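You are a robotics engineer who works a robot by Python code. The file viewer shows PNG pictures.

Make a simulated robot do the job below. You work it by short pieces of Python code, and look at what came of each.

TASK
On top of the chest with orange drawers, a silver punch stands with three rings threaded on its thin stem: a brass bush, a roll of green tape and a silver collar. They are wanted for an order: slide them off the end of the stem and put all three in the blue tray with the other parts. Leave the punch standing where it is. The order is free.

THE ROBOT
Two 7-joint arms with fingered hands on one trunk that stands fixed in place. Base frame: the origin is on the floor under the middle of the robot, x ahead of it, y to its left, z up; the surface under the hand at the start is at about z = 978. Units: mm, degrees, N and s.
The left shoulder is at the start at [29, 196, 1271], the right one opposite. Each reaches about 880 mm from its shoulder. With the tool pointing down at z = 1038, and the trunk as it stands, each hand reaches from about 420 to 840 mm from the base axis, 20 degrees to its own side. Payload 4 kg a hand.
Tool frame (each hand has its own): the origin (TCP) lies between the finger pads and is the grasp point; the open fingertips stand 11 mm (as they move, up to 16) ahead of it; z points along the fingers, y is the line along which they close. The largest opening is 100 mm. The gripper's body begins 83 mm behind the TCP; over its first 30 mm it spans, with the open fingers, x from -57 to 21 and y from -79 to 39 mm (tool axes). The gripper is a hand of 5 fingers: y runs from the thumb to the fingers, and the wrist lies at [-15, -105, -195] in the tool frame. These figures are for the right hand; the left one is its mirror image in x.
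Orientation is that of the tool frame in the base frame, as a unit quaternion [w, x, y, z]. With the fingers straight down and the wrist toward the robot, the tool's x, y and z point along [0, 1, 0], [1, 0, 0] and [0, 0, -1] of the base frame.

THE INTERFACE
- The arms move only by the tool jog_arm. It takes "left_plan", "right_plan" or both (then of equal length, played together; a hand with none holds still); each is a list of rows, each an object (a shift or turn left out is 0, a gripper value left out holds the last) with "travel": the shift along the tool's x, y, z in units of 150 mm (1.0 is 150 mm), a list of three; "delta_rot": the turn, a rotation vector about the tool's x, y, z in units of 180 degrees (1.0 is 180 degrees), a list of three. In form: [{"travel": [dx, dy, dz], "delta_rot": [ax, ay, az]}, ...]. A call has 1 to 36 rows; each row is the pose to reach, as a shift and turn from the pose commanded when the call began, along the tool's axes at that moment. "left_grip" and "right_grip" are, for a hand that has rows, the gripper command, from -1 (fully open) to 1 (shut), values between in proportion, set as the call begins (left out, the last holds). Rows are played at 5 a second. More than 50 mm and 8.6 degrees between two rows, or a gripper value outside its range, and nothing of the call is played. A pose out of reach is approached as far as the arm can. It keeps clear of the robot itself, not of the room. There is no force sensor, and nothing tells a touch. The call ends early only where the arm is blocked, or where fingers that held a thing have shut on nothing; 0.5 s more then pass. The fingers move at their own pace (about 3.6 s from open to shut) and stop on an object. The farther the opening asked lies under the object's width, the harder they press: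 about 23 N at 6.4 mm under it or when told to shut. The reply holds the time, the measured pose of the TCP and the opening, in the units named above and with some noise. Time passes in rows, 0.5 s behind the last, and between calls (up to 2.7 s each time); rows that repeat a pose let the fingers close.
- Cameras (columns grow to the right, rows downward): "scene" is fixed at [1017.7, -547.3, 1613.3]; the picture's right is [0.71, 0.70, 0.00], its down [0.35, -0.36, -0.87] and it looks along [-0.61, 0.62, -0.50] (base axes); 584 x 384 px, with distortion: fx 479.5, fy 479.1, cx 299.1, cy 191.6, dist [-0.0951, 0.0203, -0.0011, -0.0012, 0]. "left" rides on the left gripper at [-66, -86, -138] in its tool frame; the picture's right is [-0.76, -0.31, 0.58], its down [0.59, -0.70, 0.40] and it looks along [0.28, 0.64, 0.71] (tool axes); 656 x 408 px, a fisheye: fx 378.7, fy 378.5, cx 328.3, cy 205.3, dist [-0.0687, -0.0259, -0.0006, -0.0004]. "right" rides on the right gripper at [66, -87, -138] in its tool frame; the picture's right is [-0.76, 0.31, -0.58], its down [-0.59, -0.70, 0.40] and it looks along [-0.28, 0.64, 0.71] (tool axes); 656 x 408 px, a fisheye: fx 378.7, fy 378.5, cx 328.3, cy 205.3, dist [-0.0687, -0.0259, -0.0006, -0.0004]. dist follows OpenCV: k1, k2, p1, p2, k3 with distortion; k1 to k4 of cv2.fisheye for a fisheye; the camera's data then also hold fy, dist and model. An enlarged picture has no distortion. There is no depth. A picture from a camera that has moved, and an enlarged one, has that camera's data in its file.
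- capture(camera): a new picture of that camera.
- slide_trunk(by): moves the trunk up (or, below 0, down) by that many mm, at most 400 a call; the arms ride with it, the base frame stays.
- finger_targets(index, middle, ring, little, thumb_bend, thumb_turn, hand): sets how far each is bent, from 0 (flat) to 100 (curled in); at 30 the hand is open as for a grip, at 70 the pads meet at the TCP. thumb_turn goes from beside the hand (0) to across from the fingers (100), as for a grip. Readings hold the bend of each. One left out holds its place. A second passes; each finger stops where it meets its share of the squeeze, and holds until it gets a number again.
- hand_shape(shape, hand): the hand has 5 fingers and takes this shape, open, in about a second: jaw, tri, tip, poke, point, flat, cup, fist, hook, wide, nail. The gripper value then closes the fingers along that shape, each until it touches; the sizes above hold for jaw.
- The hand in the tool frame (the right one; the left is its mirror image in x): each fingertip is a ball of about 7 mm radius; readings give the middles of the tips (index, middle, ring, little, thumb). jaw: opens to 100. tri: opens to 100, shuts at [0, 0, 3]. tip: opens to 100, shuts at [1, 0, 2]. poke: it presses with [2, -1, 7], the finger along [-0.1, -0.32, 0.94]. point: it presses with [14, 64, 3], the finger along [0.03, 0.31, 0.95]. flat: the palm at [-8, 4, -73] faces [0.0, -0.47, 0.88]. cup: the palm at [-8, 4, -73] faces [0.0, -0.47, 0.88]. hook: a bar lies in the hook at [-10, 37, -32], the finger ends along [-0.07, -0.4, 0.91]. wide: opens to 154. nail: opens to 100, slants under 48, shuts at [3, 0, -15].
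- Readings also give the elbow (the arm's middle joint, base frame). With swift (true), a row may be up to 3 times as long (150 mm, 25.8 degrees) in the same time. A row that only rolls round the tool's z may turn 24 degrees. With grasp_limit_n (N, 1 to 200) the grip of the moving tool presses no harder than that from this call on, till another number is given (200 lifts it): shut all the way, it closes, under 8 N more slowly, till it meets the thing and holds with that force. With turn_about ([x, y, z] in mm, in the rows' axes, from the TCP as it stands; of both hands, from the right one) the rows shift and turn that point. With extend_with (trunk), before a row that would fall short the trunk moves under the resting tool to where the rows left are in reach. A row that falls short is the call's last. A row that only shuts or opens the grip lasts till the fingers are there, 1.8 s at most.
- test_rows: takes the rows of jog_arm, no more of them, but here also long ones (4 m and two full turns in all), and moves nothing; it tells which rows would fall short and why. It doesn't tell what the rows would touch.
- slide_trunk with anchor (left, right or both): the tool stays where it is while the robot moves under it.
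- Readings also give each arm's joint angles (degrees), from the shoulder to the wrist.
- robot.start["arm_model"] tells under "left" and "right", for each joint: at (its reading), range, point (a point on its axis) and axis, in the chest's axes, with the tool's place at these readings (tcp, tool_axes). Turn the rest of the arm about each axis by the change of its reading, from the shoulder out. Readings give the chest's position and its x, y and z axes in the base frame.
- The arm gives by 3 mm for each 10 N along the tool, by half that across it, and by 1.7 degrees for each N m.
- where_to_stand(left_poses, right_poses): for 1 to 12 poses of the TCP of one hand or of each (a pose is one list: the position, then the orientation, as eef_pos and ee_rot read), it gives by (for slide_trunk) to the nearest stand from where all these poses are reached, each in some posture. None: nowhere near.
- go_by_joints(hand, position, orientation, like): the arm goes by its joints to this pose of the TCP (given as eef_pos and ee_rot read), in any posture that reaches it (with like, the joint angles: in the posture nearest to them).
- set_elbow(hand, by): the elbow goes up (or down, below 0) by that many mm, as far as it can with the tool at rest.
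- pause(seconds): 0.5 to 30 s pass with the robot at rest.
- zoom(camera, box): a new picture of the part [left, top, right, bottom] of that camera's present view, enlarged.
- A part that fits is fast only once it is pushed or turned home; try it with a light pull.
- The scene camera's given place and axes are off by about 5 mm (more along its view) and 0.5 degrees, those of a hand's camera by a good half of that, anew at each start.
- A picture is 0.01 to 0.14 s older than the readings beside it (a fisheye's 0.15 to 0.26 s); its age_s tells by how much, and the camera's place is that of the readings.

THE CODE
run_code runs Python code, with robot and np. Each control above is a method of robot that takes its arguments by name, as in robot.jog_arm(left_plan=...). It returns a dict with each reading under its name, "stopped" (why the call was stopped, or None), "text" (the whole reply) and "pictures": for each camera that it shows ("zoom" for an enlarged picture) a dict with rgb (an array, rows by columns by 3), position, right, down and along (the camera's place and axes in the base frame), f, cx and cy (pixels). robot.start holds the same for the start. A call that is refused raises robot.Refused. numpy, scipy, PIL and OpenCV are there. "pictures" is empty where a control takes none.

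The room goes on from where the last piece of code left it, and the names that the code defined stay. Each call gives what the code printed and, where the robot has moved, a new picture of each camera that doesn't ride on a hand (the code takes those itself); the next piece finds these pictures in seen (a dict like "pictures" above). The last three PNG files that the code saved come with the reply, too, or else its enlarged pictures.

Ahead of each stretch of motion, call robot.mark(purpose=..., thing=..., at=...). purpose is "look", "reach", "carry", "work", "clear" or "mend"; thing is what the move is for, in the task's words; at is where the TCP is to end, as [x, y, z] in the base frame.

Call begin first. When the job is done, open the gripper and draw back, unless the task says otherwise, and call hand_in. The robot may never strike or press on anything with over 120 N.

Request:
begin()

```text
The code runs in /workdir/runs/start0.
time: 0.0
left_eef_pos: [543.1, 289.8, 1368.3]
left_ee_rot: [0.0, 0.707, 0.707, 0.0]
left_gripper_width: 99.8
left_shape: jaw
left_bend: [30.0, 30.0, 30.0, 30.0, 30.0, 98.0]
left_fingertips: [[-6.6, 55.4, 0.2], [12.0, 56.9, 4.9], [28.3, 58.0, 0.4], [43.5, 52.6, -21.2], [-0.3, -57.5, 2.9]]
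left_joint angles: [93.4, 42.5, -35.7, 88.6, 61.2, -115.2, 27.2]
left_elbow: [293.8, 416.2, 1306.3]
right_eef_pos: [482.9, -117.4, 1301.2]
right_ee_rot: [-0.001, 0.707, 0.707, -0.001]
right_gripper_width: 99.7
right_shape: jaw
right_bend: [30.0, 30.0, 30.0, 30.0, 30.0, 98.0]
right_fingertips: [[6.1, 54.7, 0.2], [-11.7, 57.0, 4.1], [-28.9, 56.8, -0.5], [-43.4, 53.5, -20.7], [0.4, -58.0, 3.1]]
right_joint angles: [99.4, 38.8, -58.0, 112.1, -107.0, 109.3, -116.1]
right_elbow: [308.3, -389.9, 1324.2]
trunk travel left (down, up): [-468.0, 279.0]
chest position: [8.9, -1.3, 1270.6]
chest axes: [[0.9995, 0.0, -0.0305], [0.0, 1.0, 0.0], [0.0305, 0.0, 0.9995]]
at 0 s; pictures: scene
```

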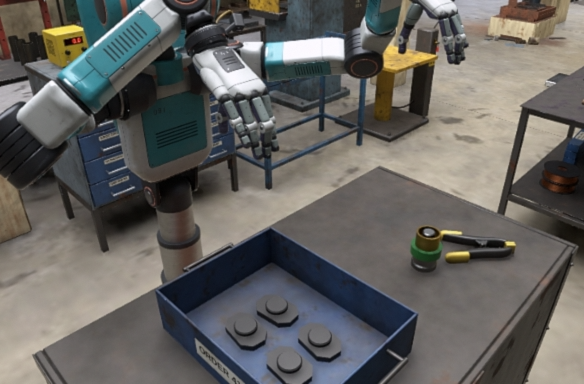

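```python
from PIL import Image
import json
print(robot.start.keys())
print(robot.start['arm_model'])
def save(p,name):
    Image.fromarray(np.asarray(p['rgb']).astype(np.uint8)).save(name)
z=robot.zoom(camera='scene',box=[390,210,470,285])
print(z.keys(), {k:v for k,v in z['pictures']['zoom'].items() if k!='rgb'}, z['pictures']['zoom']['rgb'].shape)
Z0=z['pictures']['zoom']
save(Z0,'z0.png')
L0=robot.capture(camera='left')['pictures']['left']; save(L0,'l0.png')
R0=robot.capture(camera='right')['pictures']['right']; save(R0,'r0.png')
print({k:v for k,v in L0.items() if k!='rgb'})
print({k:v for k,v in R0.items() if k!='rgb'})
S0=robot.start['pictures']['scene']
print({k:v for k,v in S0.items() if k!='rgb'})
```

```text
dict_keys(['stopped', 'text', 'time', 'left_eef_pos', 'left_ee_rot', 'left_gripper_width', 'left_shape', 'left_bend', 'left_fingertips', 'left_joint angles', 'left_elbow', 'right_eef_pos', 'right_ee_rot', 'right_gripper_width', 'right_shape', 'right_bend', 'right_fingertips', 'right_joint angles', 'right_elbow', 'trunk travel left (down, up)', 'chest position', 'chest axes', 'pictures', 'arm_model'])
{'left': {'at': [93.44, 42.46, -35.69, 88.62, 61.17, -115.17, 27.24], 'range': [[-66.0, 170.0], [-23.0, 147.0], [-147.0, 147.0], [2.0, 144.0], [-164.0, 164.0], [-115.0, 115.0], [-172.0, 172.0]], 'point': [[19.4, 125.2, 0.3], [19.4, 196.1, 0.3], [95.3, 265.6, 4.9], [282.7, 414.7, 41.0], [341.5, 393.6, 126.4], [419.4, 304.4, 306.4], [453.8, 304.4, 263.5]], 'axis': [[0.0, -1.0, 0.0], [-0.0605, 0.0, 0.9982], [-0.7364, -0.675, -0.0447], [0.5825, -0.5992, -0.5492], [-0.3616, 0.4141, -0.8353], [-0.3568, -0.8892, -0.2864], [-0.6258, -0.0001, 0.78]], 'slides': [False, False, False, False, False, False, False], 'tcp': [530.4, 289.4, 114.7], 'tool_axes': [[-0.0003, 1.0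, -0.0001], [0.9995, 0.0003, 0.0304], [0.0304, -0.0001, -0.9995]]}, 'right': {'at': [99.44, 38.82, -57.97, 112.06, -107.03, 109.31, -116.06], 'range': [[-66.0, 170.0], [-23.0, 147.0], [-147.0, 147.0], [2.0, 144.0], [-164.0, 164.0], [-115.0, 115.0], [-172.0, 172.0]], 'point': [[19.4, -125.3, 0.3], [19.4, -196.2, 0.3], [98.6, -260.8, 13.5], [296.5, -391.3, 62.8], [335.0, -315.5, 125.9], [360.0, -132.9, 237.4], [394.4, -132.9, 194.5]], 'axis': [[0.0, -1.0, 0.0], [0.1644, 0.0, -0.9864], [0.7685, -0.6269, 0.128], [-0.4673, -0.4132, 0.7816], [0.1164, 0.8476, 0.5177], [-0.7011, 0.4393, -0.5617], [0.6255, 0.0006, -0.7803]], 'slides': [False, False, False, False, False, False, False], 'tcp': [471.0, -117.8, 45.7], 'tool_axes': [[-0.0004, 1.0, 0.0005], [0.9996, 0.0003, 0.0299], [0.0299, 0.0005, -0.9996]]}}
dict_keys(['stopped', 'text', '5.02 times; it has an f, cx and cy of its own', 'pictures']) {'position': array([1017.7, -547.3, 1613.3]), 'right': array([0.7126, 0.7015, 0.    ]), 'down': array([ 0.3514, -0.3569, -0.8655]), 'along': array([-0.6072,  0.6168, -0.5009]), 'f': 2409.2, 'cx': -374.4, 'cy': -93.2, 'age_s': 0.029} (385, 584, 3)
{'position': array([ 457.5,  223.4, 1507.8]), 'right': array([-0.3057, -0.7571, -0.5775]), 'down': array([-0.704 ,  0.588 , -0.3982]), 'along': array([ 0.641 ,  0.2848, -0.7128]), 'f': 378.7, 'cx': 328.3, 'cy': 205.3, 'fy': 378.5, 'dist': array([-0.0687, -0.0259, -0.0006, -0.0004]), 'model': 'fisheye', 'age_s': 0.251}
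{'position': array([ 396.4,  -51.3, 1440.6]), 'right': array([ 0.3084, -0.7568,  0.5764]), 'down': array([-0.703 , -0.5895, -0.3978]), 'along': array([ 0.6408, -0.2825, -0.7138]), 'f': 378.7, 'cx': 328.3, 'cy': 205.3, 'fy': 378.5, 'dist': array([-0.0687, -0.0259, -0.0006, -0.0004]), 'model': 'fisheye', 'age_s': 0.182}
{'position': array([1017.7, -547.3, 1613.3]), 'right': array([0.7126, 0.7015, 0.    ]), 'down': array([ 0.3514, -0.3569, -0.8655]), 'along': array([-0.6072,  0.6168, -0.5009]), 'f': 479.5, 'cx': 299.1, 'cy': 191.6, 'fy': 479.1, 'dist': array([-0.0951,  0.0203, -0.0011, -0.0012,  0.    ]), 'model': 'radial', 'age_s': 0.029}
at 0 s; pictures: z0.png, l0.png, r0.png
```

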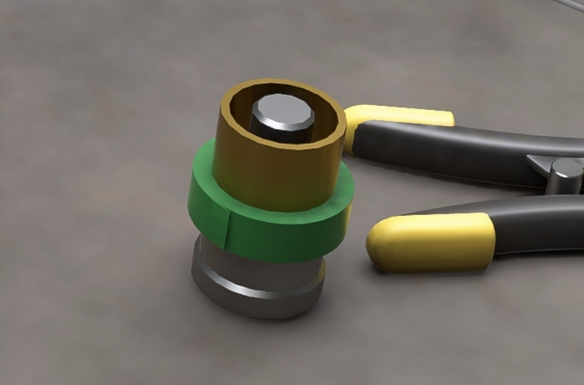

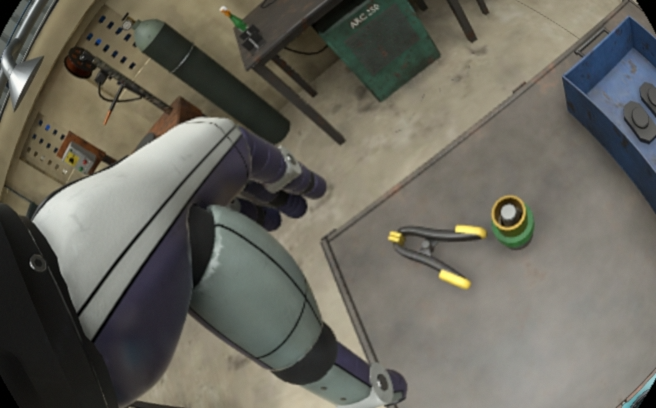

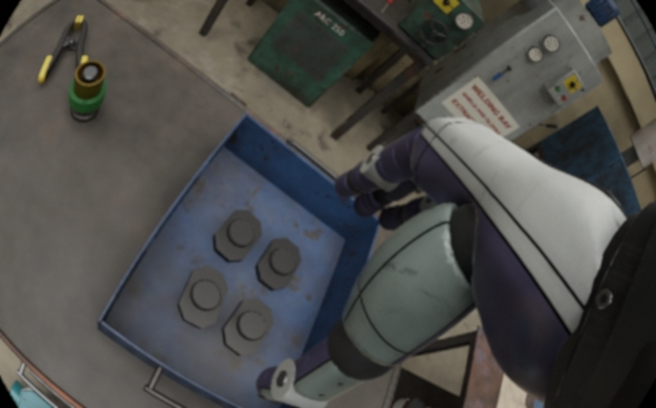

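```python
ZL=robot.zoom(camera='left',box=[470,185,555,260])['pictures']['zoom']; save(ZL,'zl.png')
ZR=robot.zoom(camera='right',box=[45,52,130,127])['pictures']['zoom']; save(ZR,'zr.png')
Z1=robot.zoom(camera='scene',box=[396,218,458,280])['pictures']['zoom']; save(Z1,'z1.png')
for p in (ZL,ZR,Z1): print({k:v for k,v in p.items() if k!='rgb'},p['rgb'].shape)
```

```text
{'position': array([ 457.5,  223.4, 1507.8]), 'right': array([-0.3057, -0.7571, -0.5775]), 'down': array([-0.704 ,  0.588 , -0.3982]), 'along': array([ 0.641 ,  0.2848, -0.7128]), 'f': 2047.9, 'cx': -814.4, 'cy': 215.8, 'age_s': 0.251} (656, 656, 3)
{'position': array([ 396.4,  -51.3, 1440.6]), 'right': array([ 0.3084, -0.7568,  0.5764]), 'down': array([-0.703 , -0.5895, -0.3978]), 'along': array([ 0.6408, -0.2825, -0.7138]), 'f': 1184.1, 'cx': 1374.3, 'cy': 841.5, 'age_s': 0.182} (656, 656, 3)
{'position': array([1017.7, -547.3, 1613.3]), 'right': array([0.7126, 0.7015, 0.    ]), 'down': array([ 0.3514, -0.3569, -0.8655]), 'along': array([-0.6072,  0.6168, -0.5009]), 'f': 2915.4, 'cx': -494.9, 'cy': -161.4, 'age_s': 0.029} (385, 584, 3)
at 0 s; pictures: zl.png, zr.png, z1.png
```

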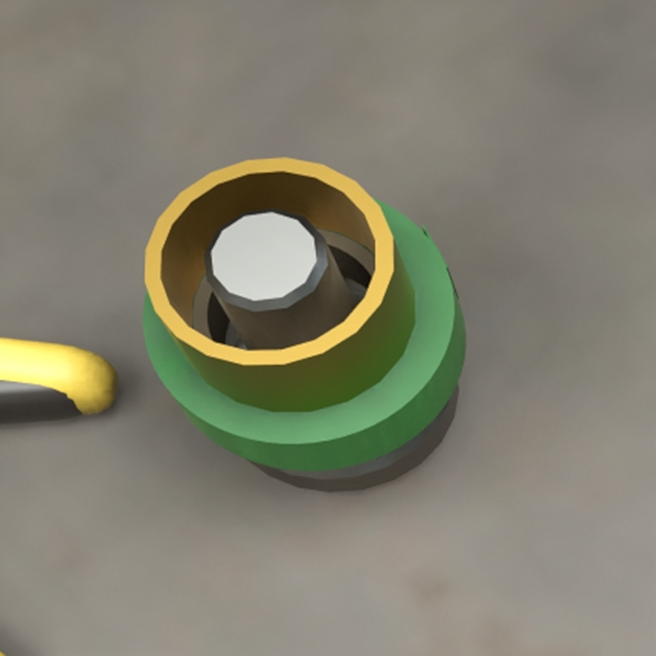

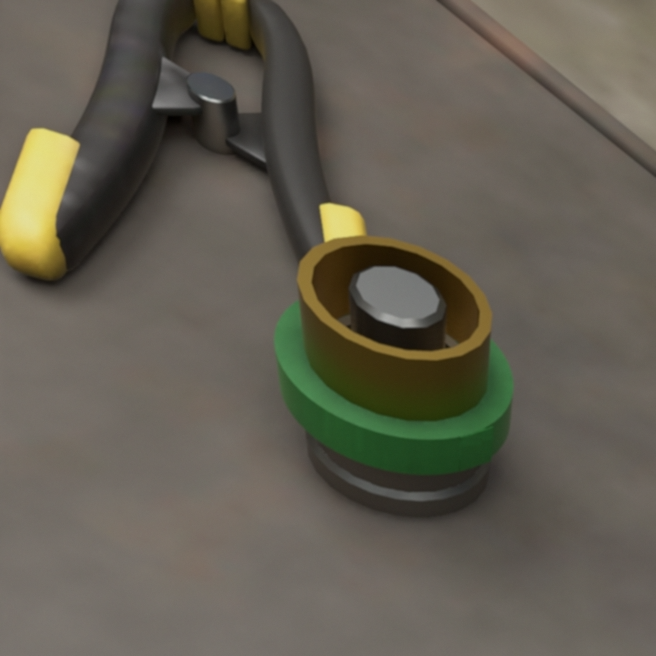

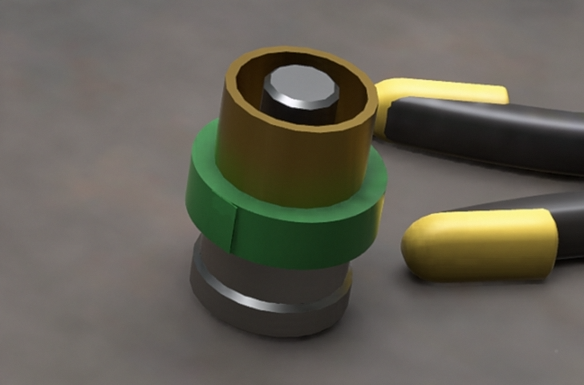

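```python
import cv2
def ray(p,u,v):
    if 'model' in p:
        K=np.array([[p['f'],0,p['cx']],[0,p['fy'],p['cy']],[0,0,1]])
        pt=np.array([[[u,v]]],float)
        if p['model']=='fisheye': xy=cv2.fisheye.undistortPoints(pt,K,np.array(p['dist']))[0,0]
        else: xy=cv2.undistortPoints(pt,K,np.array(p['dist']))[0,0]
    else: xy=np.array([(u-p['cx'])/p['f'],(v-p['cy'])/p['f']])
    d=xy[0]*p['right']+xy[1]*p['down']+p['along']
    return np.array(p['position'],float),d/np.linalg.norm(d)
def proj(p,X):
    X=np.atleast_2d(np.array(X,float))-p['position']
    c=np.stack([X@p['right'],X@p['down'],X@p['along']],1)
    if 'model' in p:
        K=np.array([[p['f'],0,p['cx']],[0,p['fy'],p['cy']],[0,0,1]])
        if p['model']=='fisheye': return cv2.fisheye.projectPoints(c[None],np.zeros(3),np.zeros(3),K,np.array(p['dist']))[0][0]
        return cv2.projectPoints(c,np.zeros(3),np.zeros(3),K,np.array(p['dist']))[0][:,0]
    return np.stack([c[:,0]/c[:,2]*p['f']+p['cx'],c[:,1]/c[:,2]*p['f']+p['cy']],1)
def tri(obs):
    A=np.zeros((3,3));b=np.zeros(3);rs=[]
    for p,u,v in obs:
        o,d=ray(p,u,v);M=np.eye(3)-np.outer(d,d);A+=M;b+=M@o;rs.append((o,M))
    X=np.linalg.solve(A,b)
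    return X,[np.round(M@(X-o),1) for o,M in rs]
def onz(p,u,v,z):
    o,d=ray(p,u,v);return o+d*(z-o[2])/d[2]
print(tri([(ZL,263,256),(ZR,396.5,292),(Z1,301.5,82)]))
print(tri([(ZL,263,256),(ZR,396.5,292)]))
print(tri([(ZL,263,256),(Z1,301.5,82)]))
print(tri([(ZR,396.5,292),(Z1,301.5,82)]))
# table corners
print('corner far left',tri([(L0,324,239),(S0,577,246)]))
print('tray corner',tri([(L0,564,77),(S0,417,314),(R0,247,116)]))
print('tray corner',tri([(S0,272,228),(R0,100,322)]))
```

```text
(array([ 657.5063679 ,  178.96260387, 1073.50917926]), [array([ 1.9, -1.1,  1. ]), array([-0.5,  4. ,  2.1]), array([-1.3, -2.9, -3. ])])
(array([ 660.60467011,  178.80694981, 1065.2467433 ]), [array([ 1.3, -0.5,  0.7]), array([-1.3,  0.5, -0.7])])
(array([ 656.54476808,  181.61581522, 1075.07746858]), [array([1.8, 1.4, 0.7]), array([-1.8, -1.4, -0.7])])
(array([ 658.51339503,  176.80972774, 1075.55140708]), [array([1.5, 2.7, 2.7]), array([-1.5, -2.7, -2.7])])
corner far left (array([872.18035661, 471.17104771, 989.42130709]), [array([4.3, 3.7, 5.1]), array([-4.3, -3.7, -5.1])])
tray corner (array([ 764.71668486,  -31.40365005, 1073.12472135]), [array([ 1.4, -1. ,  1.5]), array([-1.8, -3. , -2.1]), array([0.4, 4. , 0.6])])
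tray corner (array([ 434.26629041,  -32.62718581, 1081.42930073]), [array([-1. , -1.3, -0.2]), array([1. , 1.3, 0.2])])
at 0 s; pictures: none, as the robot has not moved
```

```python
from scipy.optimize import least_squares
def up(p,name,box=None,s=2):
    im=Image.fromarray(p['rgb'].astype(np.uint8))
    if box: im=im.crop(box)
    im=im.resize((im.width*s,im.height*s),Image.BICUBIC)
    a=np.asarray(im).astype(float); a=255*(a/255)**0.7
    Image.fromarray(a.astype(np.uint8)).save(name)
up(Z1,'a.png',(150,30,430,360),3)
up(ZR,'b.png',(250,210,550,540),3)
up(ZL,'c.png',(120,130,500,520),2)
```

```text
at 0 s; pictures: a.png, b.png, c.png
```

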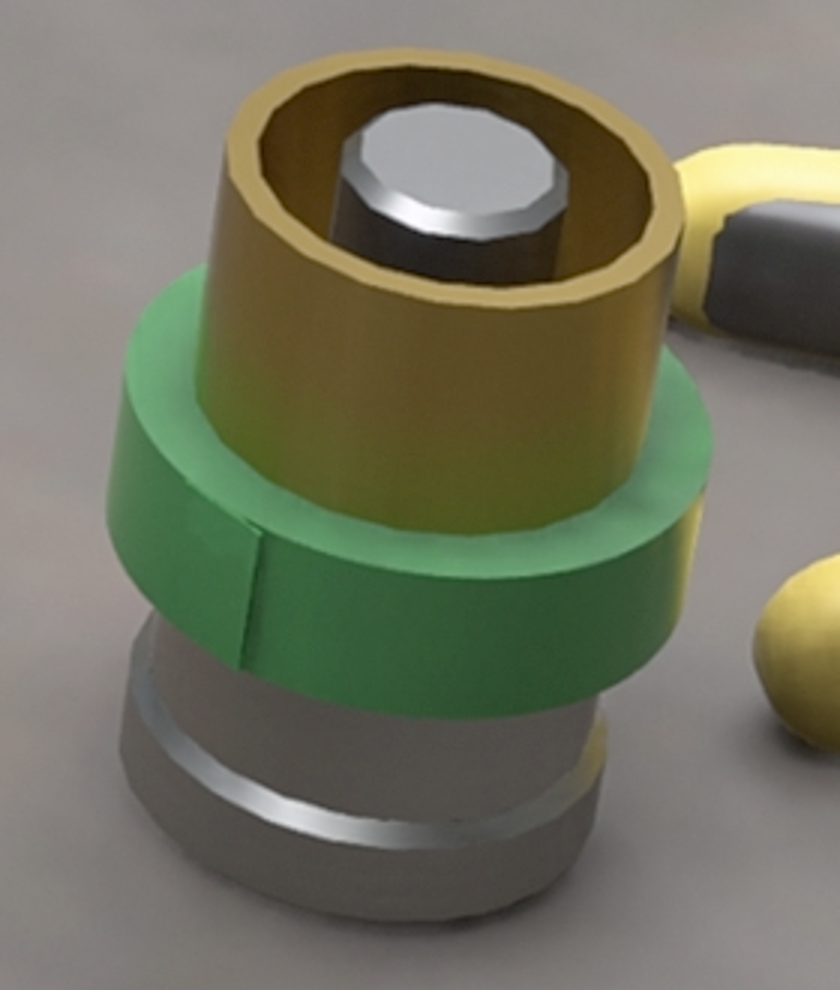

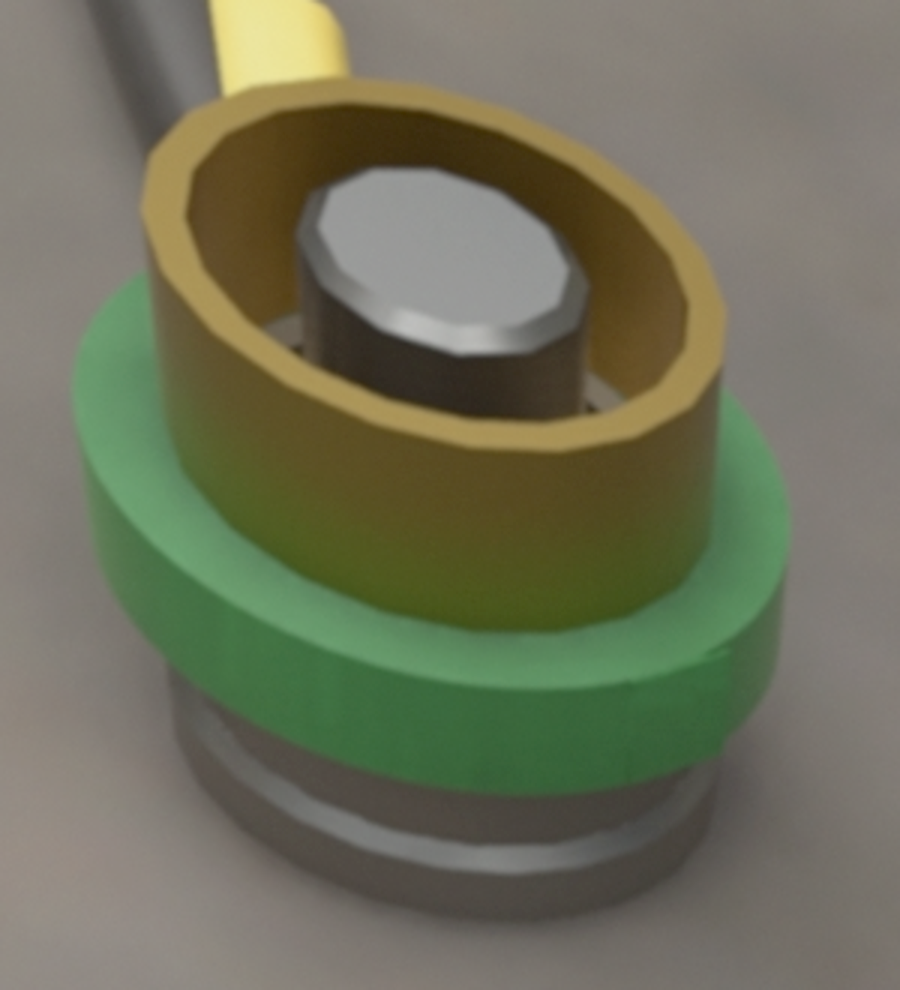

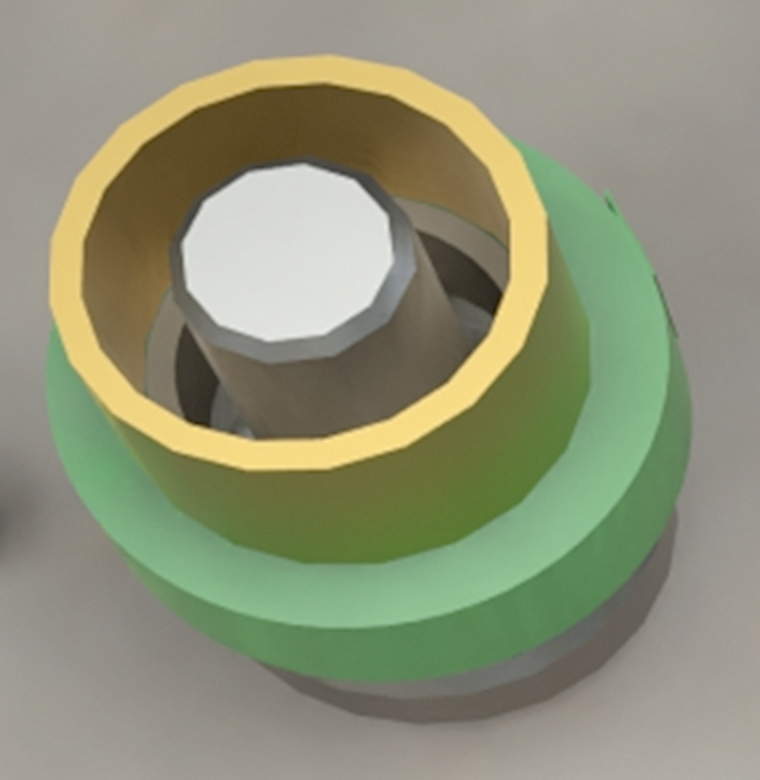

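```python
A={'bt':[(226,150),(260,88),(330,55),(400,47),(480,55),(560,82),(630,122),(675,170),(683,215),(660,265),(600,296),(520,307),(440,303),(350,278),(280,235),(240,195)],
'bb':[(197,400),(225,450),(280,492),(345,520),(420,534),(500,535),(570,520),(625,485)],
'gt':[(125,375),(150,310),(190,272),(140,425),(190,482),(260,528),(350,562),(470,578),(580,565),(660,528),(705,475),(710,420),(680,360)],
'gb':[(107,515),(125,575),(180,632),(240,668),(330,702),(450,718),(560,705),(630,675),(675,630)],
'cb':[(152,680),(175,735),(230,775),(300,805),(380,820),(460,822),(530,800),(580,750)],
'pc':[(130,690),(150,745),(210,795),(300,830),(380,846),(460,848),(540,825),(595,775)],
'pb':[(120,750),(135,800),(190,858),(270,898),(350,917),(430,921),(510,905),(570,870),(595,830)],
'st':[(360,150),(380,115),(440,102),(500,115),(545,150),(553,185),(520,210),(460,212),(400,197),(370,175)]}
B={'bt':[(142,210),(150,155),(200,105),(270,83),(350,78),(430,87),(510,113),(590,155),(660,210),(705,265),(726,320),(720,370),(690,412),(630,440),(555,452),(465,447),(380,425),(295,388),(215,335),(165,275)],
'bb':[(180,460),(230,525),(300,577),(380,612),(470,630),(560,630),(640,610),(695,570)],
'gt':[(73,380),(90,320),(130,280),(85,450),(140,530),(220,595),(320,648),(430,680),(540,690),(640,680),(720,648),(775,590),(790,520),(770,450),(735,405)],
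'gb':[(100,560),(150,645),(230,712),(330,762),(430,788),(540,796),(640,783),(720,750),(770,680)],
'cb':[(225,730),(290,785),(370,822),(460,843),(550,846),(630,828),(680,790)],
'pb':[(175,730),(210,800),(290,862),(380,900),(470,917),(560,915),(640,890),(700,840)],
'st':[(317,225),(335,180),(385,167),(445,172),(505,197),(550,235),(570,280),(550,312),(505,327),(440,322),(380,298),(335,262)]}
C={'bt':[(50,270),(75,180),(120,125),(180,85),(255,60),(330,54),(405,68),(470,100),(520,150),(547,215),(547,280),(520,345),(470,405),(405,447),(330,468),(250,470),(175,452),(115,415),(70,360)],
'bb':[(175,505),(235,545),(305,563),(380,563),(455,542),(520,502),(568,445),(590,385),(590,325)],
'gt':[(47,380),(65,465),(120,545),(210,605),(330,627),(450,608),(560,550),(635,470),(668,370),(655,280),(605,200),(540,150)],
'gb':[(160,595),(260,660),(370,682),(480,665),(590,610),(660,530),(690,430)],
'pb':[(300,690),(360,713),(440,722),(520,708),(590,675),(640,625),(672,560)],
'st':[(182,255),(198,205),(245,172),(303,163),(358,178),(390,215),(393,262),(372,305),(328,335),(272,342),(220,327),(190,295)]}
from scipy.spatial.transform import Rotation as Rot
def conv(D,off,s): return {k:(np.array(v)+0.5)/s-0.5+np.array(off) for k,v in D.items()}
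views=[(Z1,conv(A,(150,30),3),0),(ZR,conv(B,(250,210),3),1),(ZL,conv(C,(120,130),2),2)]
def adj(p,e):
    q=dict(p);R=Rot.from_rotvec(np.radians(e[3:])).as_matrix()
    q['position']=p['position']+e[:3]
    for k in('right','down','along'):q[k]=R@p[k]
    return q
names=['px','py','bx','by','gx','gy','cx','cy','zt','zpc','zcb','zgb','zgt','zbt','zst','rp','rc','rg','rb','rs']
x0=[658,179]*4+[978,988,992,1020,1040,1070,1072,28,26,33,26,11]
def circ(m):
    return {'bt':(m['bx'],m['by'],m['zbt'],m['rb']),'bb':(m['bx'],m['by'],m['zgt'],m['rb']),'gt':(m['gx'],m['gy'],m['zgt'],m['rg']),'gb':(m['gx'],m['gy'],m['zgb'],m['rg']),
    'cb':(m['cx'],m['cy'],m['zcb'],m['rc']),'pc':(m['px'],m['py'],m['zpc'],m['rp']),'pb':(m['px'],m['py'],m['zt'],m['rp']),'st':(m['px'],m['py'],m['zst'],m['rs'])}
ties=[[(L0,564,77,2),(S0,417,314,0),(R0,247,116,1)],[(S0,272,228,0),(R0,100,322,1)]]
def res(x,wt=1/1.5):
    m=dict(zip(names,x[:20]));E=x[20:38].reshape(3,6);r=[];cs=circ(m)
    for p,D,i in views:
        q=adj(p,E[i])
        for k,pts in D.items():
            cx,cy,z,rr=cs[k]
            for u,v in pts:
                X=onz(q,u,v,z);r.append((np.hypot(X[0]-cx,X[1]-cy)-rr)/0.3)
    for t in ties:
        obs=[ray(adj(p,E[i]),u,v) for p,u,v,i in t]
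        Ms=[np.eye(3)-np.outer(d,d) for o,d in obs]
        X=np.linalg.solve(sum(Ms),sum(M@o for M,(o,d) in zip(Ms,obs)))
        for M,(o,d) in zip(Ms,obs): r+=list(M@(X-o)/1.5)
    for i,s in enumerate([1,0.6,0.6]):
        r+=list(E[i,:3]/(3.5*s))+list(E[i,3:]/(0.3*s))
    r.append((m['zt']-978)*wt)
    return np.array(r)
for wt in (0,1/1.5):
    s=least_squares(res,np.r_[x0,np.zeros(18)],args=(wt,))
    M0=dict(zip(names,s.x[:20]));E0=s.x[20:].reshape(3,6)
    print({k:round(v,1) for k,v in M0.items()});print(E0.round(2),s.cost)
```

```text
{'px': np.float64(661.4), 'py': np.float64(178.9), 'bx': np.float64(661.4), 'by': np.float64(178.9), 'gx': np.float64(661.4), 'gy': np.float64(178.8), 'cx': np.float64(661.4), 'cy': np.float64(178.2), 'zt': np.float64(980.2), 'zpc': np.float64(990.2), 'zcb': np.float64(992.6), 'zgb': np.float64(1012.3), 'zgt': np.float64(1031.3), 'zbt': np.float64(1061.2), 'zst': np.float64(1063.6), 'rp': np.float64(25.9), 'rc': np.float64(23.9), 'rg': np.float64(31.0), 'rb': np.float64(23.9), 'rs': np.float64(10.3)}
[[-0.14  0.72 -9.35 -0.3  -0.12 -0.07]
 [-1.56  0.17  2.25 -0.22  0.16  0.06]
 [ 1.61 -0.43  1.12  0.03  0.07  0.01]] 79.51147426090773
{'px': np.float64(661.7), 'py': np.float64(179.3), 'bx': np.float64(661.7), 'by': np.float64(179.3), 'gx': np.float64(661.7), 'gy': np.float64(179.3), 'cx': np.float64(661.7), 'cy': np.float64(178.7), 'zt': np.float64(978.5), 'zpc': np.float64(988.4), 'zcb': np.float64(990.9), 'zgb': np.float64(1010.6), 'zgt': np.float64(1029.7), 'zbt': np.float64(1059.7), 'zst': np.float64(1062.0), 'rp': np.float64(26.0), 'rc': np.float64(24.0), 'rg': np.float64(31.1), 'rb': np.float64(24.0), 'rs': np.float64(10.3)}
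[[ 0.62 -0.36 -9.26 -0.32 -0.13 -0.08]
 [-1.75  0.14  1.72 -0.23  0.18  0.06]
 [ 1.52 -0.01  0.65  0.04  0.08  0.02]] 79.75501699733492
at 0 s; pictures: none, as the robot has not moved
```

```python
def topview(p,z,xr=(350,900),yr=(-420,480),s=1.2):
    xs=np.arange(xr[1],xr[0],-1/s);ys=np.arange(yr[1],yr[0],-1/s)
    X,Y=np.meshgrid(xs,ys,indexing='ij')
    P=np.stack([X.ravel(),Y.ravel(),np.full(X.size,z)],1)
    uv=proj(p,P).reshape(X.shape+(2,)).astype(np.float32)
    im=cv2.remap(p['rgb'].astype(np.uint8),uv[...,0],uv[...,1],cv2.INTER_CUBIC)
    im=(255*(im/255.)**0.7).astype(np.uint8).copy()
    for x in range(int(np.ceil(xr[0]/50))*50,xr[1],50):
        r=int((xr[1]-x)*s);cv2.line(im,(0,r),(im.shape[1],r),(255,255,0),1) if x%100==0 else None;cv2.putText(im,str(x),(2,r),0,0.4,(255,0,0))
    for y in range(int(np.ceil(yr[0]/50))*50,yr[1],50):
        c=int((yr[1]-y)*s);cv2.line(im,(c,0),(c,im.shape[0]),(255,255,0),1) if y%100==0 else None;cv2.putText(im,str(y),(c,12),0,0.4,(255,0,0))
    return im
Image.fromarray(topview(adj(R0,E0[1]),982)).save('a.png')
Image.fromarray(topview(adj(S0,E0[0]),982)).save('b.png')
Image.fromarray(topview(adj(L0,E0[2]),988)).save('c.png')
Sa,Ra,La=adj(S0,E0[0]),adj(R0,E0[1]),adj(L0,E0[2])
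print(tri([(La,564,77),(Sa,417,314),(Ra,247,116)]))
print(tri([(Sa,272,228),(Ra,100,322)]))
print(onz(Sa,156,290,1070))
print('floor corner',onz(Sa,272,262,981),onz(Ra,226,148,981),onz(Ra,345,240,981))
```

```text
(array([ 769.94250416,  -34.78819177, 1064.59716467]), [array([ 0.4, -0.4,  0.5]), array([-0.4, -0.8, -0.6]), array([0. , 1.2, 0.1])])
(array([ 433.43913528,  -32.72484566, 1064.98252193]), [array([-1.3, -1.7, -0.2]), array([1.3, 1.7, 0.2])])
[ 435.41688146 -291.81558355 1070.        ]
floor corner [433.86062084 -33.88179157 981.        ] [769.36474324 -39.45123076 981.        ] [ 768.57734878 -288.10552382  981.        ]
at 0 s; pictures: a.png, b.png, c.png
```

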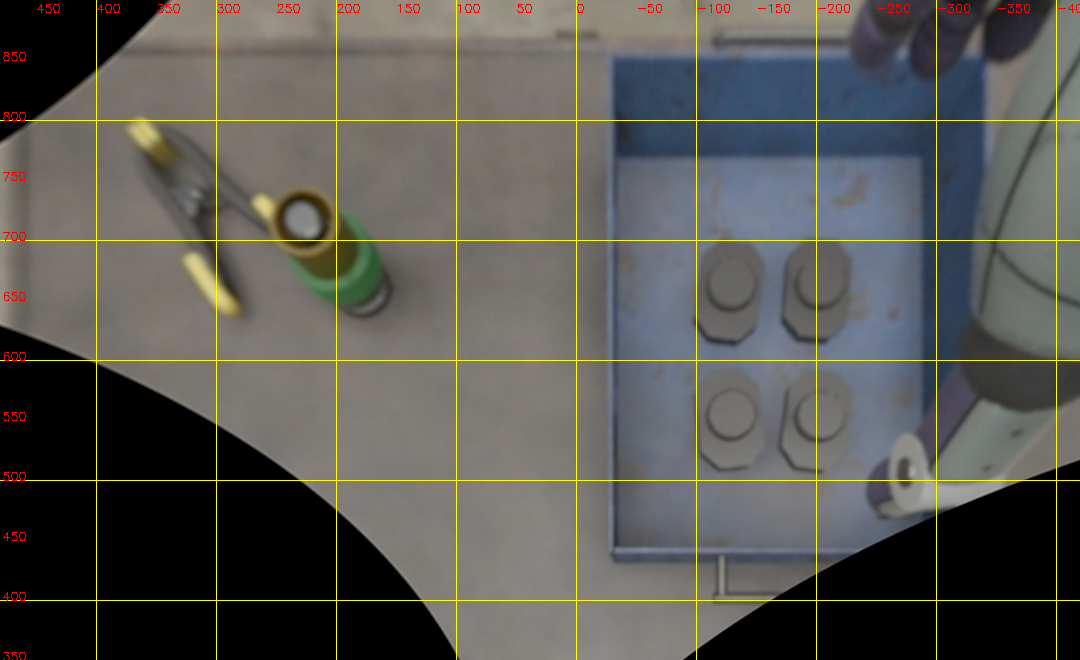

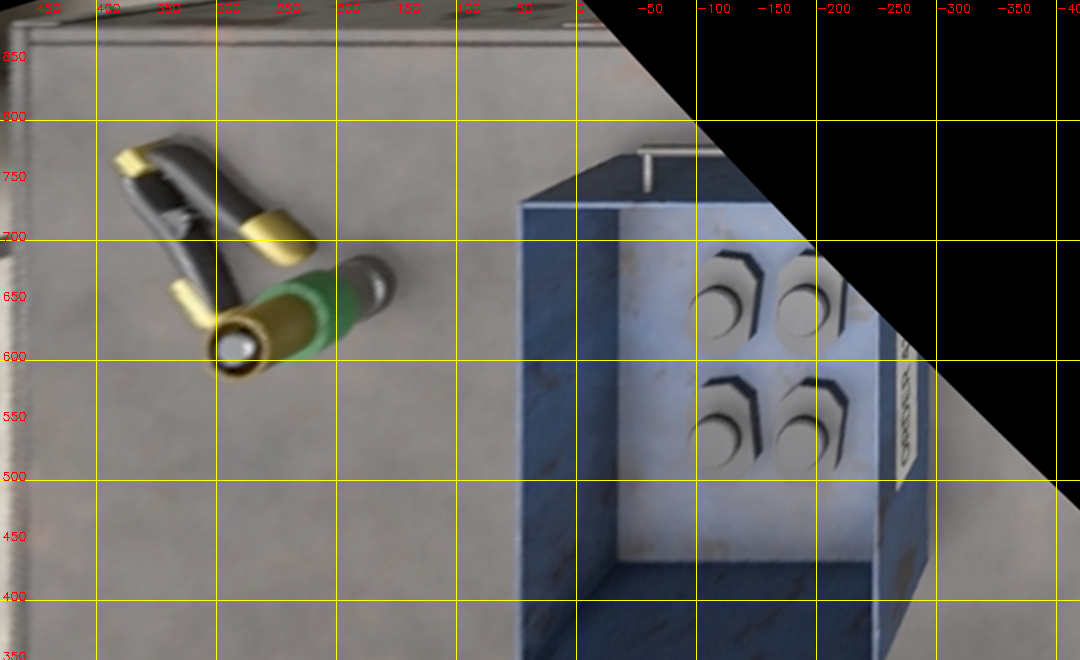

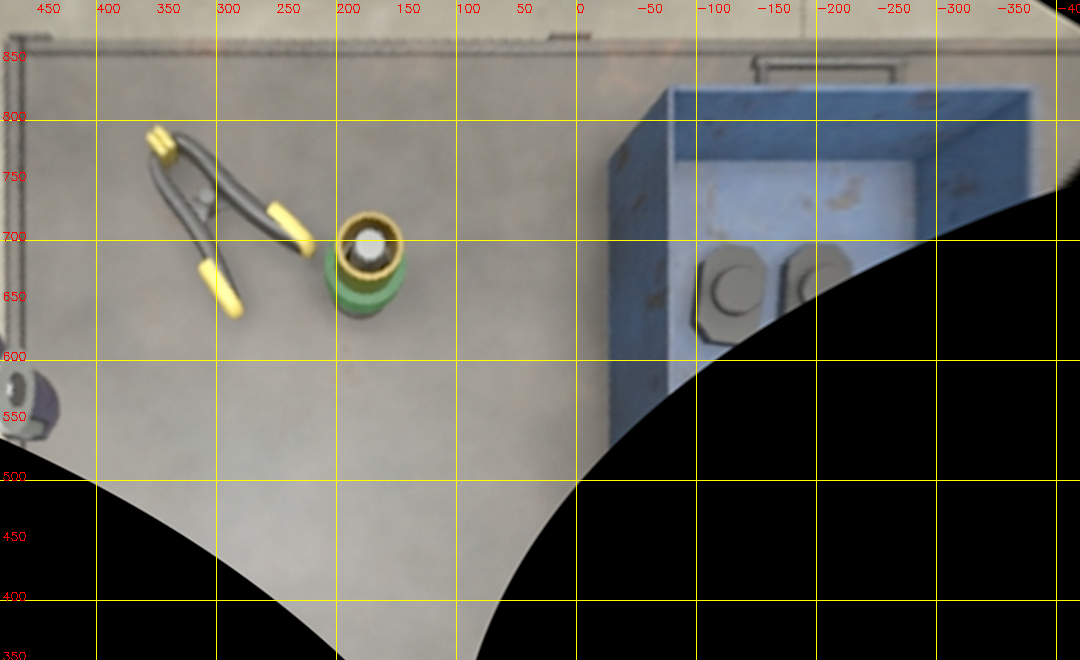

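```python
R_DOWN=np.array([[0,1,0],[1,0,0],[0,0,-1]],float).T
def Ryaw(a,pitch=0,roll=0): return Rot.from_euler('z',a,degrees=True).as_matrix()@R_DOWN@Rot.from_euler('xy',[pitch,roll],degrees=True).as_matrix()
def q_of(R):
    q=Rot.from_matrix(R).as_quat();return [float(q[3]),float(q[0]),float(q[1]),float(q[2])]
def R_of(q): return Rot.from_quat([q[1],q[2],q[3],q[0]]).as_matrix()
def rows_from(p0,R0_,poses):
    return [{'travel':[float(v) for v in R0_.T@(np.array(p)-p0)/150],'delta_rot':[float(v) for v in Rot.from_matrix(R0_.T@R).as_rotvec()/np.pi]} for p,R in poses]
p0=np.array(robot.start['right_eef_pos']);Rr=R_of(robot.start['right_ee_rot'])
for yaw in (0,15,30):
    poses=[([600,100,1200],Ryaw(yaw)),([661,179,1130],Ryaw(yaw)),([661,179,1005],Ryaw(yaw)),([661,179,1110],Ryaw(yaw)),([690,-68,1110],Ryaw(0)),([690,-68,998],Ryaw(0)),([510,-68,998],Ryaw(0))]
    print(yaw,robot.test_rows(right_plan=rows_from(p0,Rr,poses))['text'])
    print(robot.where_to_stand(right_poses=[list(map(float,p))+q_of(R) for p,R in poses])['text'])
ZT=robot.zoom(camera='right',box=[90,110,340,380])['pictures']['zoom'];save(ZT,'a.png')
ZS=robot.zoom(camera='scene',box=[205,255,400,384])['pictures']['zoom'];save(ZS,'b.png')
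```

```text
0 every row is in reach
right fingertips at the last pose, as now bent (base frame): [[565.0, -62.0, 999.0], [567.0, -79.0, 995.0], [567.0, -96.0, 999.0], [563.0, -111.0, 1020.0], [452.0, -68.0, 996.0]]
by: None
15 every row is in reach
right fingertips at the last pose, as now bent (base frame): [[565.0, -62.0, 999.0], [567.0, -79.0, 995.0], [567.0, -96.0, 999.0], [563.0, -111.0, 1020.0], [452.0, -68.0, 996.0]]
by: None
30 every row is in reach
right fingertips at the last pose, as now bent (base frame): [[565.0, -62.0, 999.0], [567.0, -79.0, 995.0], [567.0, -96.0, 999.0], [563.0, -111.0, 1020.0], [452.0, -68.0, 996.0]]
by: None
at 0 s; pictures: scene, a.png, b.png
```

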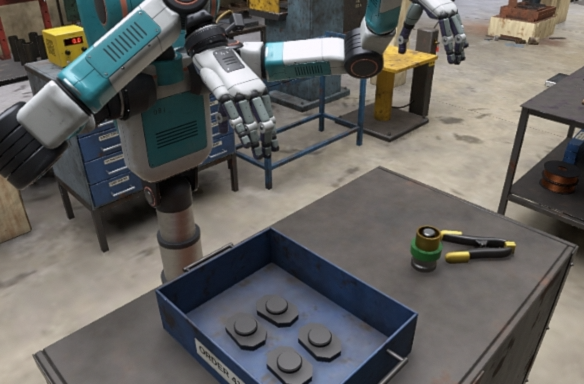

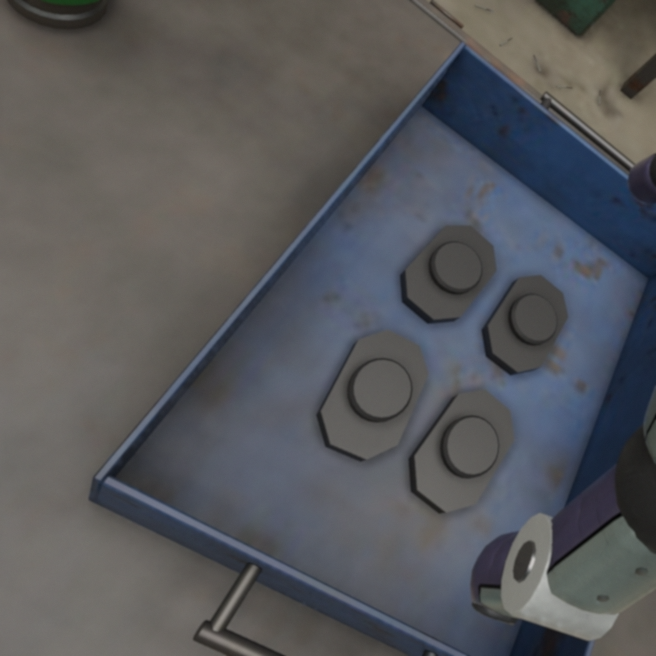

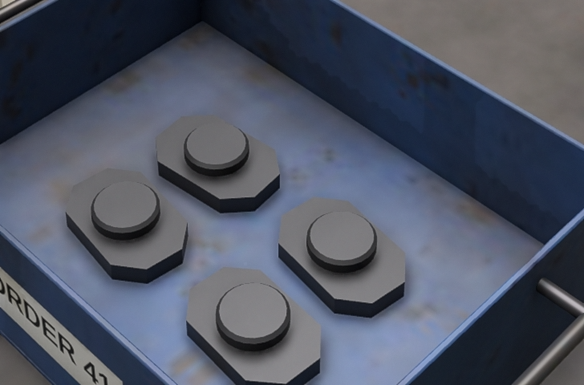

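```python
for p,R in poses:
    print(p,robot.where_to_stand(right_poses=[list(map(float,p))+q_of(R)])['text'], '| left',robot.where_to_stand(left_poses=[list(map(float,p))+q_of(Ryaw(0))])['text'])
AM=robot.start['arm_model']
def fk(hand,q,st=robot.start):
    m=AM[hand];R=np.eye(3);t=np.zeros(3);pts=[]
    for i in range(7):
        pts.append(R@np.array(m['point'][i])+t)
        Ri=Rot.from_rotvec(np.array(m['axis'][i])*np.radians(q[i]-m['at'][i])).as_matrix();pi=np.array(m['point'][i])
        t=R@(pi-Ri@pi)+t;R=R@Ri
    C=np.array(st['chest axes']).T;c=np.array(st['chest position'])
    return C@(R@np.array(m['tcp'])+t)+c, C@R@np.array(m['tool_axes']).T,[C@p+c for p in pts]
print(fk('right',robot.start['right_joint angles']))
def ik(hand,p,R,q0):
    m=AM[hand];lo,hi=np.array(m['range']).T
    def f(q):
        P,Q,_=fk(hand,q);return np.r_[P-p,300*Rot.from_matrix(R.T@Q).as_rotvec(),0.02*(q-q0)]
    s=least_squares(f,np.clip(q0,lo+.01,hi-.01),bounds=(lo,hi));return s.x,np.linalg.norm(s.fun[:6])
for yaw in (0,20):
    q=np.array(robot.start['right_joint angles'])
    for p,R in [([540,0,1250],Ryaw(yaw/2)),([600,100,1200],Ryaw(yaw)),([661,179,1130],Ryaw(yaw)),([661,179,1005],Ryaw(yaw)),([661,179,1110],Ryaw(yaw)),([690,-68,1110],Ryaw(0)),([690,-68,998],Ryaw(0)),([510,-68,998],Ryaw(0))]:
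        q,e=ik('right',np.array(p),R,q);print(yaw,p,q.round(0),round(e,2),fk('right',q)[2][3].round())
```

```text
[600, 100, 1200] by: 100.0 | left by: 0.0
[661, 179, 1130] by: None | left by: 0.0
[661, 179, 1005] by: -100.0 | left by: 0.0
[661, 179, 1110] by: None | left by: 0.0
[690, -68, 1110] by: 0.0 | left by: 0.0
[690, -68, 998] by: -200.0 | left by: -200.0
[510, -68, 998] by: 0.0 | left by: 0.0
(array([ 480.83663322, -118.81168694, 1301.33531557]), array([[-2.15253518e-03,  1.00000878e+00, -1.70754006e-03],
       [ 9.99997777e-01,  2.06701200e-03, -4.87318456e-04],
       [-4.71843648e-04, -1.70869368e-03, -1.00001088e+00]]), [array([  28.29945, -126.6    , 1270.30815]), array([  28.29945, -197.5    , 1270.30815]), array([ 107.89229712, -262.07196853, 1281.03341257]), array([ 307.27930667, -392.49441747, 1324.12706619]), array([ 347.66601828, -316.61318546, 1385.93380751]), array([ 375.981183  , -133.90511262, 1496.45582717]), array([ 409.00695115, -133.88998007, 1452.49154329])])
0 [540, 0, 1250] [  97.   21.  -67.   98. -118.  103. -112.] 0.0 [ 356. -294. 1314.]
0 [600, 100, 1200] [  96.    4.  -74.   75. -125.   93. -115.] 0.01 [ 371. -193. 1302.]
0 [661, 179, 1130] [  93.  -16.  -77.   40. -129.   77. -124.] 0.02 [ 350.  -75. 1283.]
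0 [661, 179, 1005] [  82.  -16.  -83.   38. -135.   68. -119.] 0.0 [ 346.  -74. 1217.]
0 [661, 179, 1110] [  91.  -15.  -78.   40. -130.   76. -123.] 0.0 [ 351.  -78. 1271.]
0 [690, -68, 1110] [  87.   22.  -75.   72. -126.   76. -130.] 0.01 [ 357. -299. 1250.]
0 [690, -68, 998] [  78.   22.  -79.   71. -133.   67. -126.] 0.0 [ 350. -297. 1196.]
0 [510, -68, 998] [  72.   38.  -81.  116. -141.   85. -103.] 0.01 [ 303. -384. 1177.]
20 [540, 0, 1250] [  96.   23.  -65.   99. -116.   98. -122.] 0.0 [ 353. -306. 1307.]
20 [600, 100, 1200] [  93.    8.  -70.   78. -120.   84. -134.] 0.01 [ 372. -218. 1289.]
20 [661, 179, 1130] [  91.  -10.  -74.   45. -124.   70. -144.] 0.01 [ 361. -108. 1272.]
20 [661, 179, 1005] [  80.  -10.  -79.   44. -130.   60. -141.] 0.0 [ 355. -108. 1207.]
20 [661, 179, 1110] [  89.  -10.  -75.   46. -125.   69. -143.] 0.0 [ 361. -110. 1261.]
20 [690, -68, 1110] [  86.   22.  -73.   72. -128.   77. -131.] 0.01 [ 357. -297. 1244.]
20 [690, -68, 998] [  76.   22.  -77.   71. -134.   68. -127.] 0.0 [ 348. -296. 1189.]
20 [510, -68, 998] [  70.   37.  -78.  116. -142.   87. -105.] 0.01 [ 300. -383. 1168.]
at 0 s; pictures: scene
```

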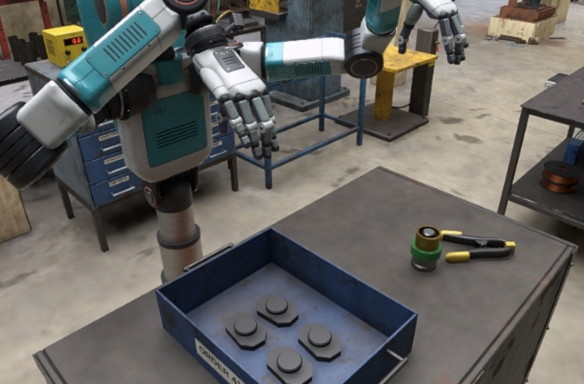

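```python
from scipy.spatial.transform import Slerp
from scipy.ndimage import gaussian_filter1d
CMD={'p':np.array(robot.start['right_eef_pos'],float),'R':R_of(robot.start['right_ee_rot'])}
def grip_of(w): return float(np.clip(1-w/50,-1,1))
def make_path(wps,blend=25,acc=14):
    # wps: list of (pos,R,max step per row on the leg that ends there); corners are rounded
    P=[CMD['p']]+[np.array(w[0],float) for w in wps];Rs=[CMD['R']]+[w[1] for w in wps]
    L=[max(np.linalg.norm(P[i+1]-P[i]),1e-3) for i in range(len(wps))]
    S=np.r_[0,np.cumsum(L)];sl=Slerp(S,Rot.from_matrix(Rs))
    def lin(s): return np.array([np.interp(s,S,[p[k] for p in P]) for k in range(3)])
    def pos(s):
        for i in range(1,len(P)-1):
            b=min(blend,L[i-1]/2,L[i]/2)
            if abs(s-S[i])<b:
                t=(s-S[i]+b)/(2*b);return (1-t)**2*lin(S[i]-b)+2*t*(1-t)*P[i]+t*t*lin(S[i]+b)
        return lin(s)
    ss=np.linspace(0,S[-1],1500);ds=ss[1]
    vm=[min(w[2],7.5*L[i]/max(np.degrees(Rot.from_matrix(Rs[i].T@Rs[i+1]).magnitude()),1e-6)) for i,w in enumerate(wps)]
    v=np.array([vm[min(np.searchsorted(S,s,side='right')-1,len(wps)-1)] for s in ss],float)
    v[0]=min(v[0],2);v[-1]=min(v[-1],1)
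    for i in range(1,len(v)): v[i]=min(v[i],np.sqrt(v[i-1]**2+2*acc*ds))
    for i in range(len(v)-2,-1,-1): v[i]=min(v[i],np.sqrt(v[i+1]**2+2*acc*ds))
    T=np.r_[0,np.cumsum(ds/((v[1:]+v[:-1])/2))];n=max(1,int(np.ceil(T[-1])))
    sk=np.clip(np.interp(np.arange(1,n+1)*T[-1]/n,T,ss),0,S[-1])
    return [(pos(s),sl(s).as_matrix()) for s in sk]
def show(r):
    for k in ('time','stopped','right_eef_pos','right_ee_rot','right_gripper_width','right_bend','right_fingertips','right_joint angles','right_elbow','chest position'): print(k,r.get(k))
def go(wps,width=None,hold=0,blend=25,**kw):
    global last
    ps=make_path(wps,blend) if wps else []
    ps+= [ps[-1] if ps else (CMD['p'],CMD['R'])]*hold
    rows=rows_from(CMD['p'],CMD['R'],ps)
    t=robot.test_rows(right_plan=rows)['text']
    if 'every row is in reach' not in t: raise RuntimeError(t)
    if width is not None: kw['right_grip']=grip_of(width)
    last=robot.jog_arm(right_plan=rows,**kw)
    if last['stopped']:
        print(last['text']);CMD['p']=np.array(last['right_eef_pos'],float);CMD['R']=R_of(last['right_ee_rot']);raise RuntimeError(last['stopped'])
    CMD['p'],CMD['R']=np.array(ps[-1][0]),ps[-1][1]
    print('rows',len(rows),'cmd',CMD['p'].round(1));show(last);return last
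def cap(c,name=None):
    p=robot.capture(camera=c)['pictures'][c]
    if name: save(p,name)
    return p
def zoom_at(c,X,half,name=None,gamma=0.75):
    p=cap(c);u,v=proj(p,X)[0];h,w=p['rgb'].shape[:2]
    box=[int(max(0,u-half)),int(max(0,v-half)),int(min(w,u+half)),int(min(h,v+half))]
    z=robot.zoom(camera=c,box=box)['pictures']['zoom']
    if name: Image.fromarray((255*(z['rgb']/255.)**gamma).astype(np.uint8)).save(name)
    return z
YAW=15
robot.mark(purpose='reach',thing='brass bush',at=[661,181,1052])
r=robot.hand_shape(shape='tri',hand='right');show(r)
go([([661,180,1135],Ryaw(YAW),45),([661,180,1100],Ryaw(YAW),25)],width=74)
R1=cap('right','a.png')
ZL1=zoom_at('left',[661,179,1070],70,'b.png')
ZS1=zoom_at('scene',[661,179,1075],55,'c.png')
```

```text
time 0.9
stopped None
right_eef_pos [482.8, -117.3, 1301.3]
right_ee_rot [-0.001, 0.707, 0.707, -0.001]
right_gripper_width 99.8
right_bend [31.0, 30.0, 90.0, 91.0, 29.0, 98.0]
right_fingertips [[9.1, 54.7, -1.1], [-9.4, 56.5, 4.2], [-23.6, -15.3, -35.9], [-36.1, -14.6, -41.5], [0.4, -58.0, 3.1]]
right_joint angles [99.4, 38.8, -58.0, 112.1, -107.0, 109.3, -116.0]
right_elbow [308.3, -389.9, 1324.2]
chest position [8.8, -1.3, 1270.6]
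rows 13 cmd [ 661.  180. 1100.]
time 4.5
stopped None
right_eef_pos [661.5, 181.7, 1103.2]
right_ee_rot [0.0, 0.61, 0.793, 0.001]
right_gripper_width 73.8
right_bend [40.0, 40.0, 93.0, 96.0, 41.0, 99.0]
right_fingertips [[8.9, 44.6, 3.6], [-9.2, 44.2, 4.7], [-23.3, -15.6, -40.3], [-33.4, -15.4, -49.5], [-0.6, -44.6, 3.4]]
right_joint angles [93.8, -9.9, -88.0, 46.2, -115.4, 65.3, -133.7]
right_elbow [360.6, -107.9, 1284.3]
chest position [8.9, -1.1, 1270.4]
at 4 s; pictures: scene, a.png, b.png, c.png
```

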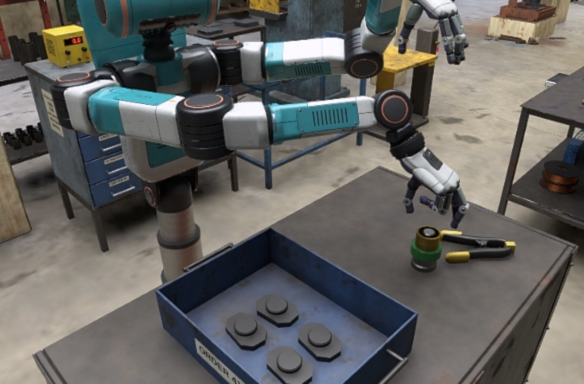

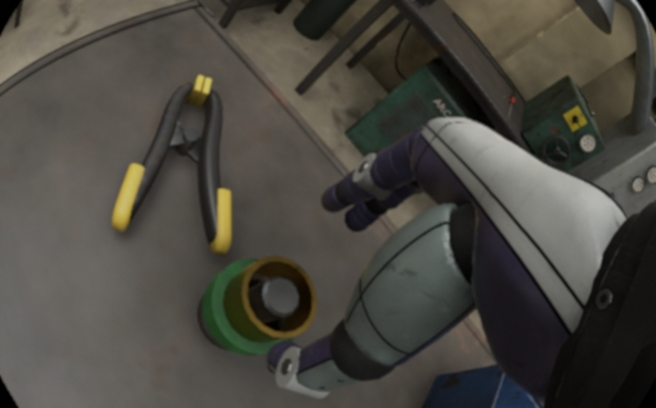

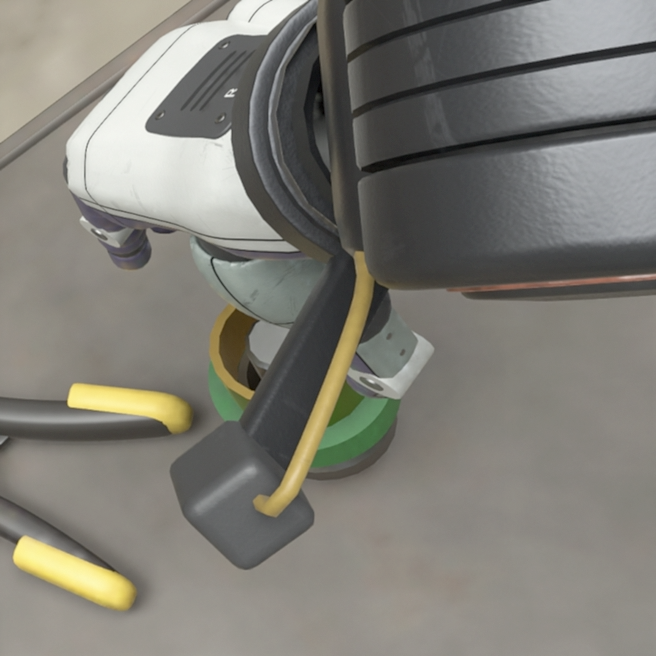

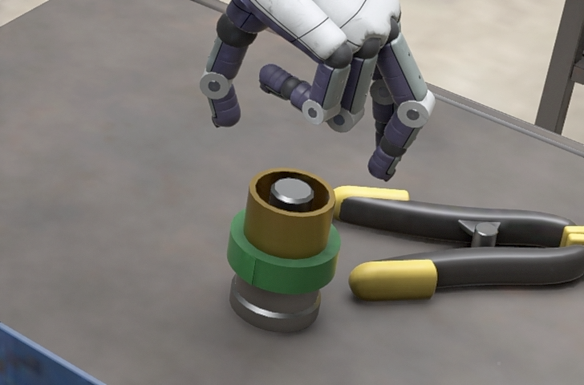

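```python
ZR1=zoom_at('right',[661,179,1045],80,'a.png')
def overlay(p,m,name,extra=None,s=1):
    im=(255*(p['rgb']/255.)**0.7).astype(np.uint8)
    im=cv2.resize(im,None,fx=s,fy=s,interpolation=cv2.INTER_CUBIC)
    a=np.linspace(0,2*np.pi,60)
    for k,(cx,cy,z,rr) in (circ(m).items() if m else []):
        for u,v in proj(p,np.c_[cx+rr*np.cos(a),cy+rr*np.sin(a),np.full(60,z)]): cv2.circle(im,(int((u+.5)*s),int((v+.5)*s)),1,(255,0,0),-1)
    if extra is not None:
        for u,v in proj(p,extra): cv2.circle(im,(int((u+.5)*s),int((v+.5)*s)),3,(0,255,255),-1)
    Image.fromarray(im).save(name)
def tips(r): return np.array(r['right_fingertips'])@R_of(r['right_ee_rot']).T+np.array(r['right_eef_pos'])
st1=last
overlay(ZR1,M0,'b.png',tips(last))
overlay(adj(ZS1,E0[0]),M0,'c.png',tips(last),2)
print({k:v for k,v in ZR1.items() if k!='rgb'})
```

```text
{'position': array([ 560.9,  223.1, 1242.1]), 'right': array([ 0.4927, -0.6529,  0.5752]), 'down': array([-0.5263, -0.75  , -0.4006]), 'along': array([ 0.693 , -0.1054, -0.7132]), 'f': 1281.2, 'cx': 572.8, 'cy': -67.1, 'age_s': 0.174}
at 4 s; pictures: a.png, b.png, c.png
```

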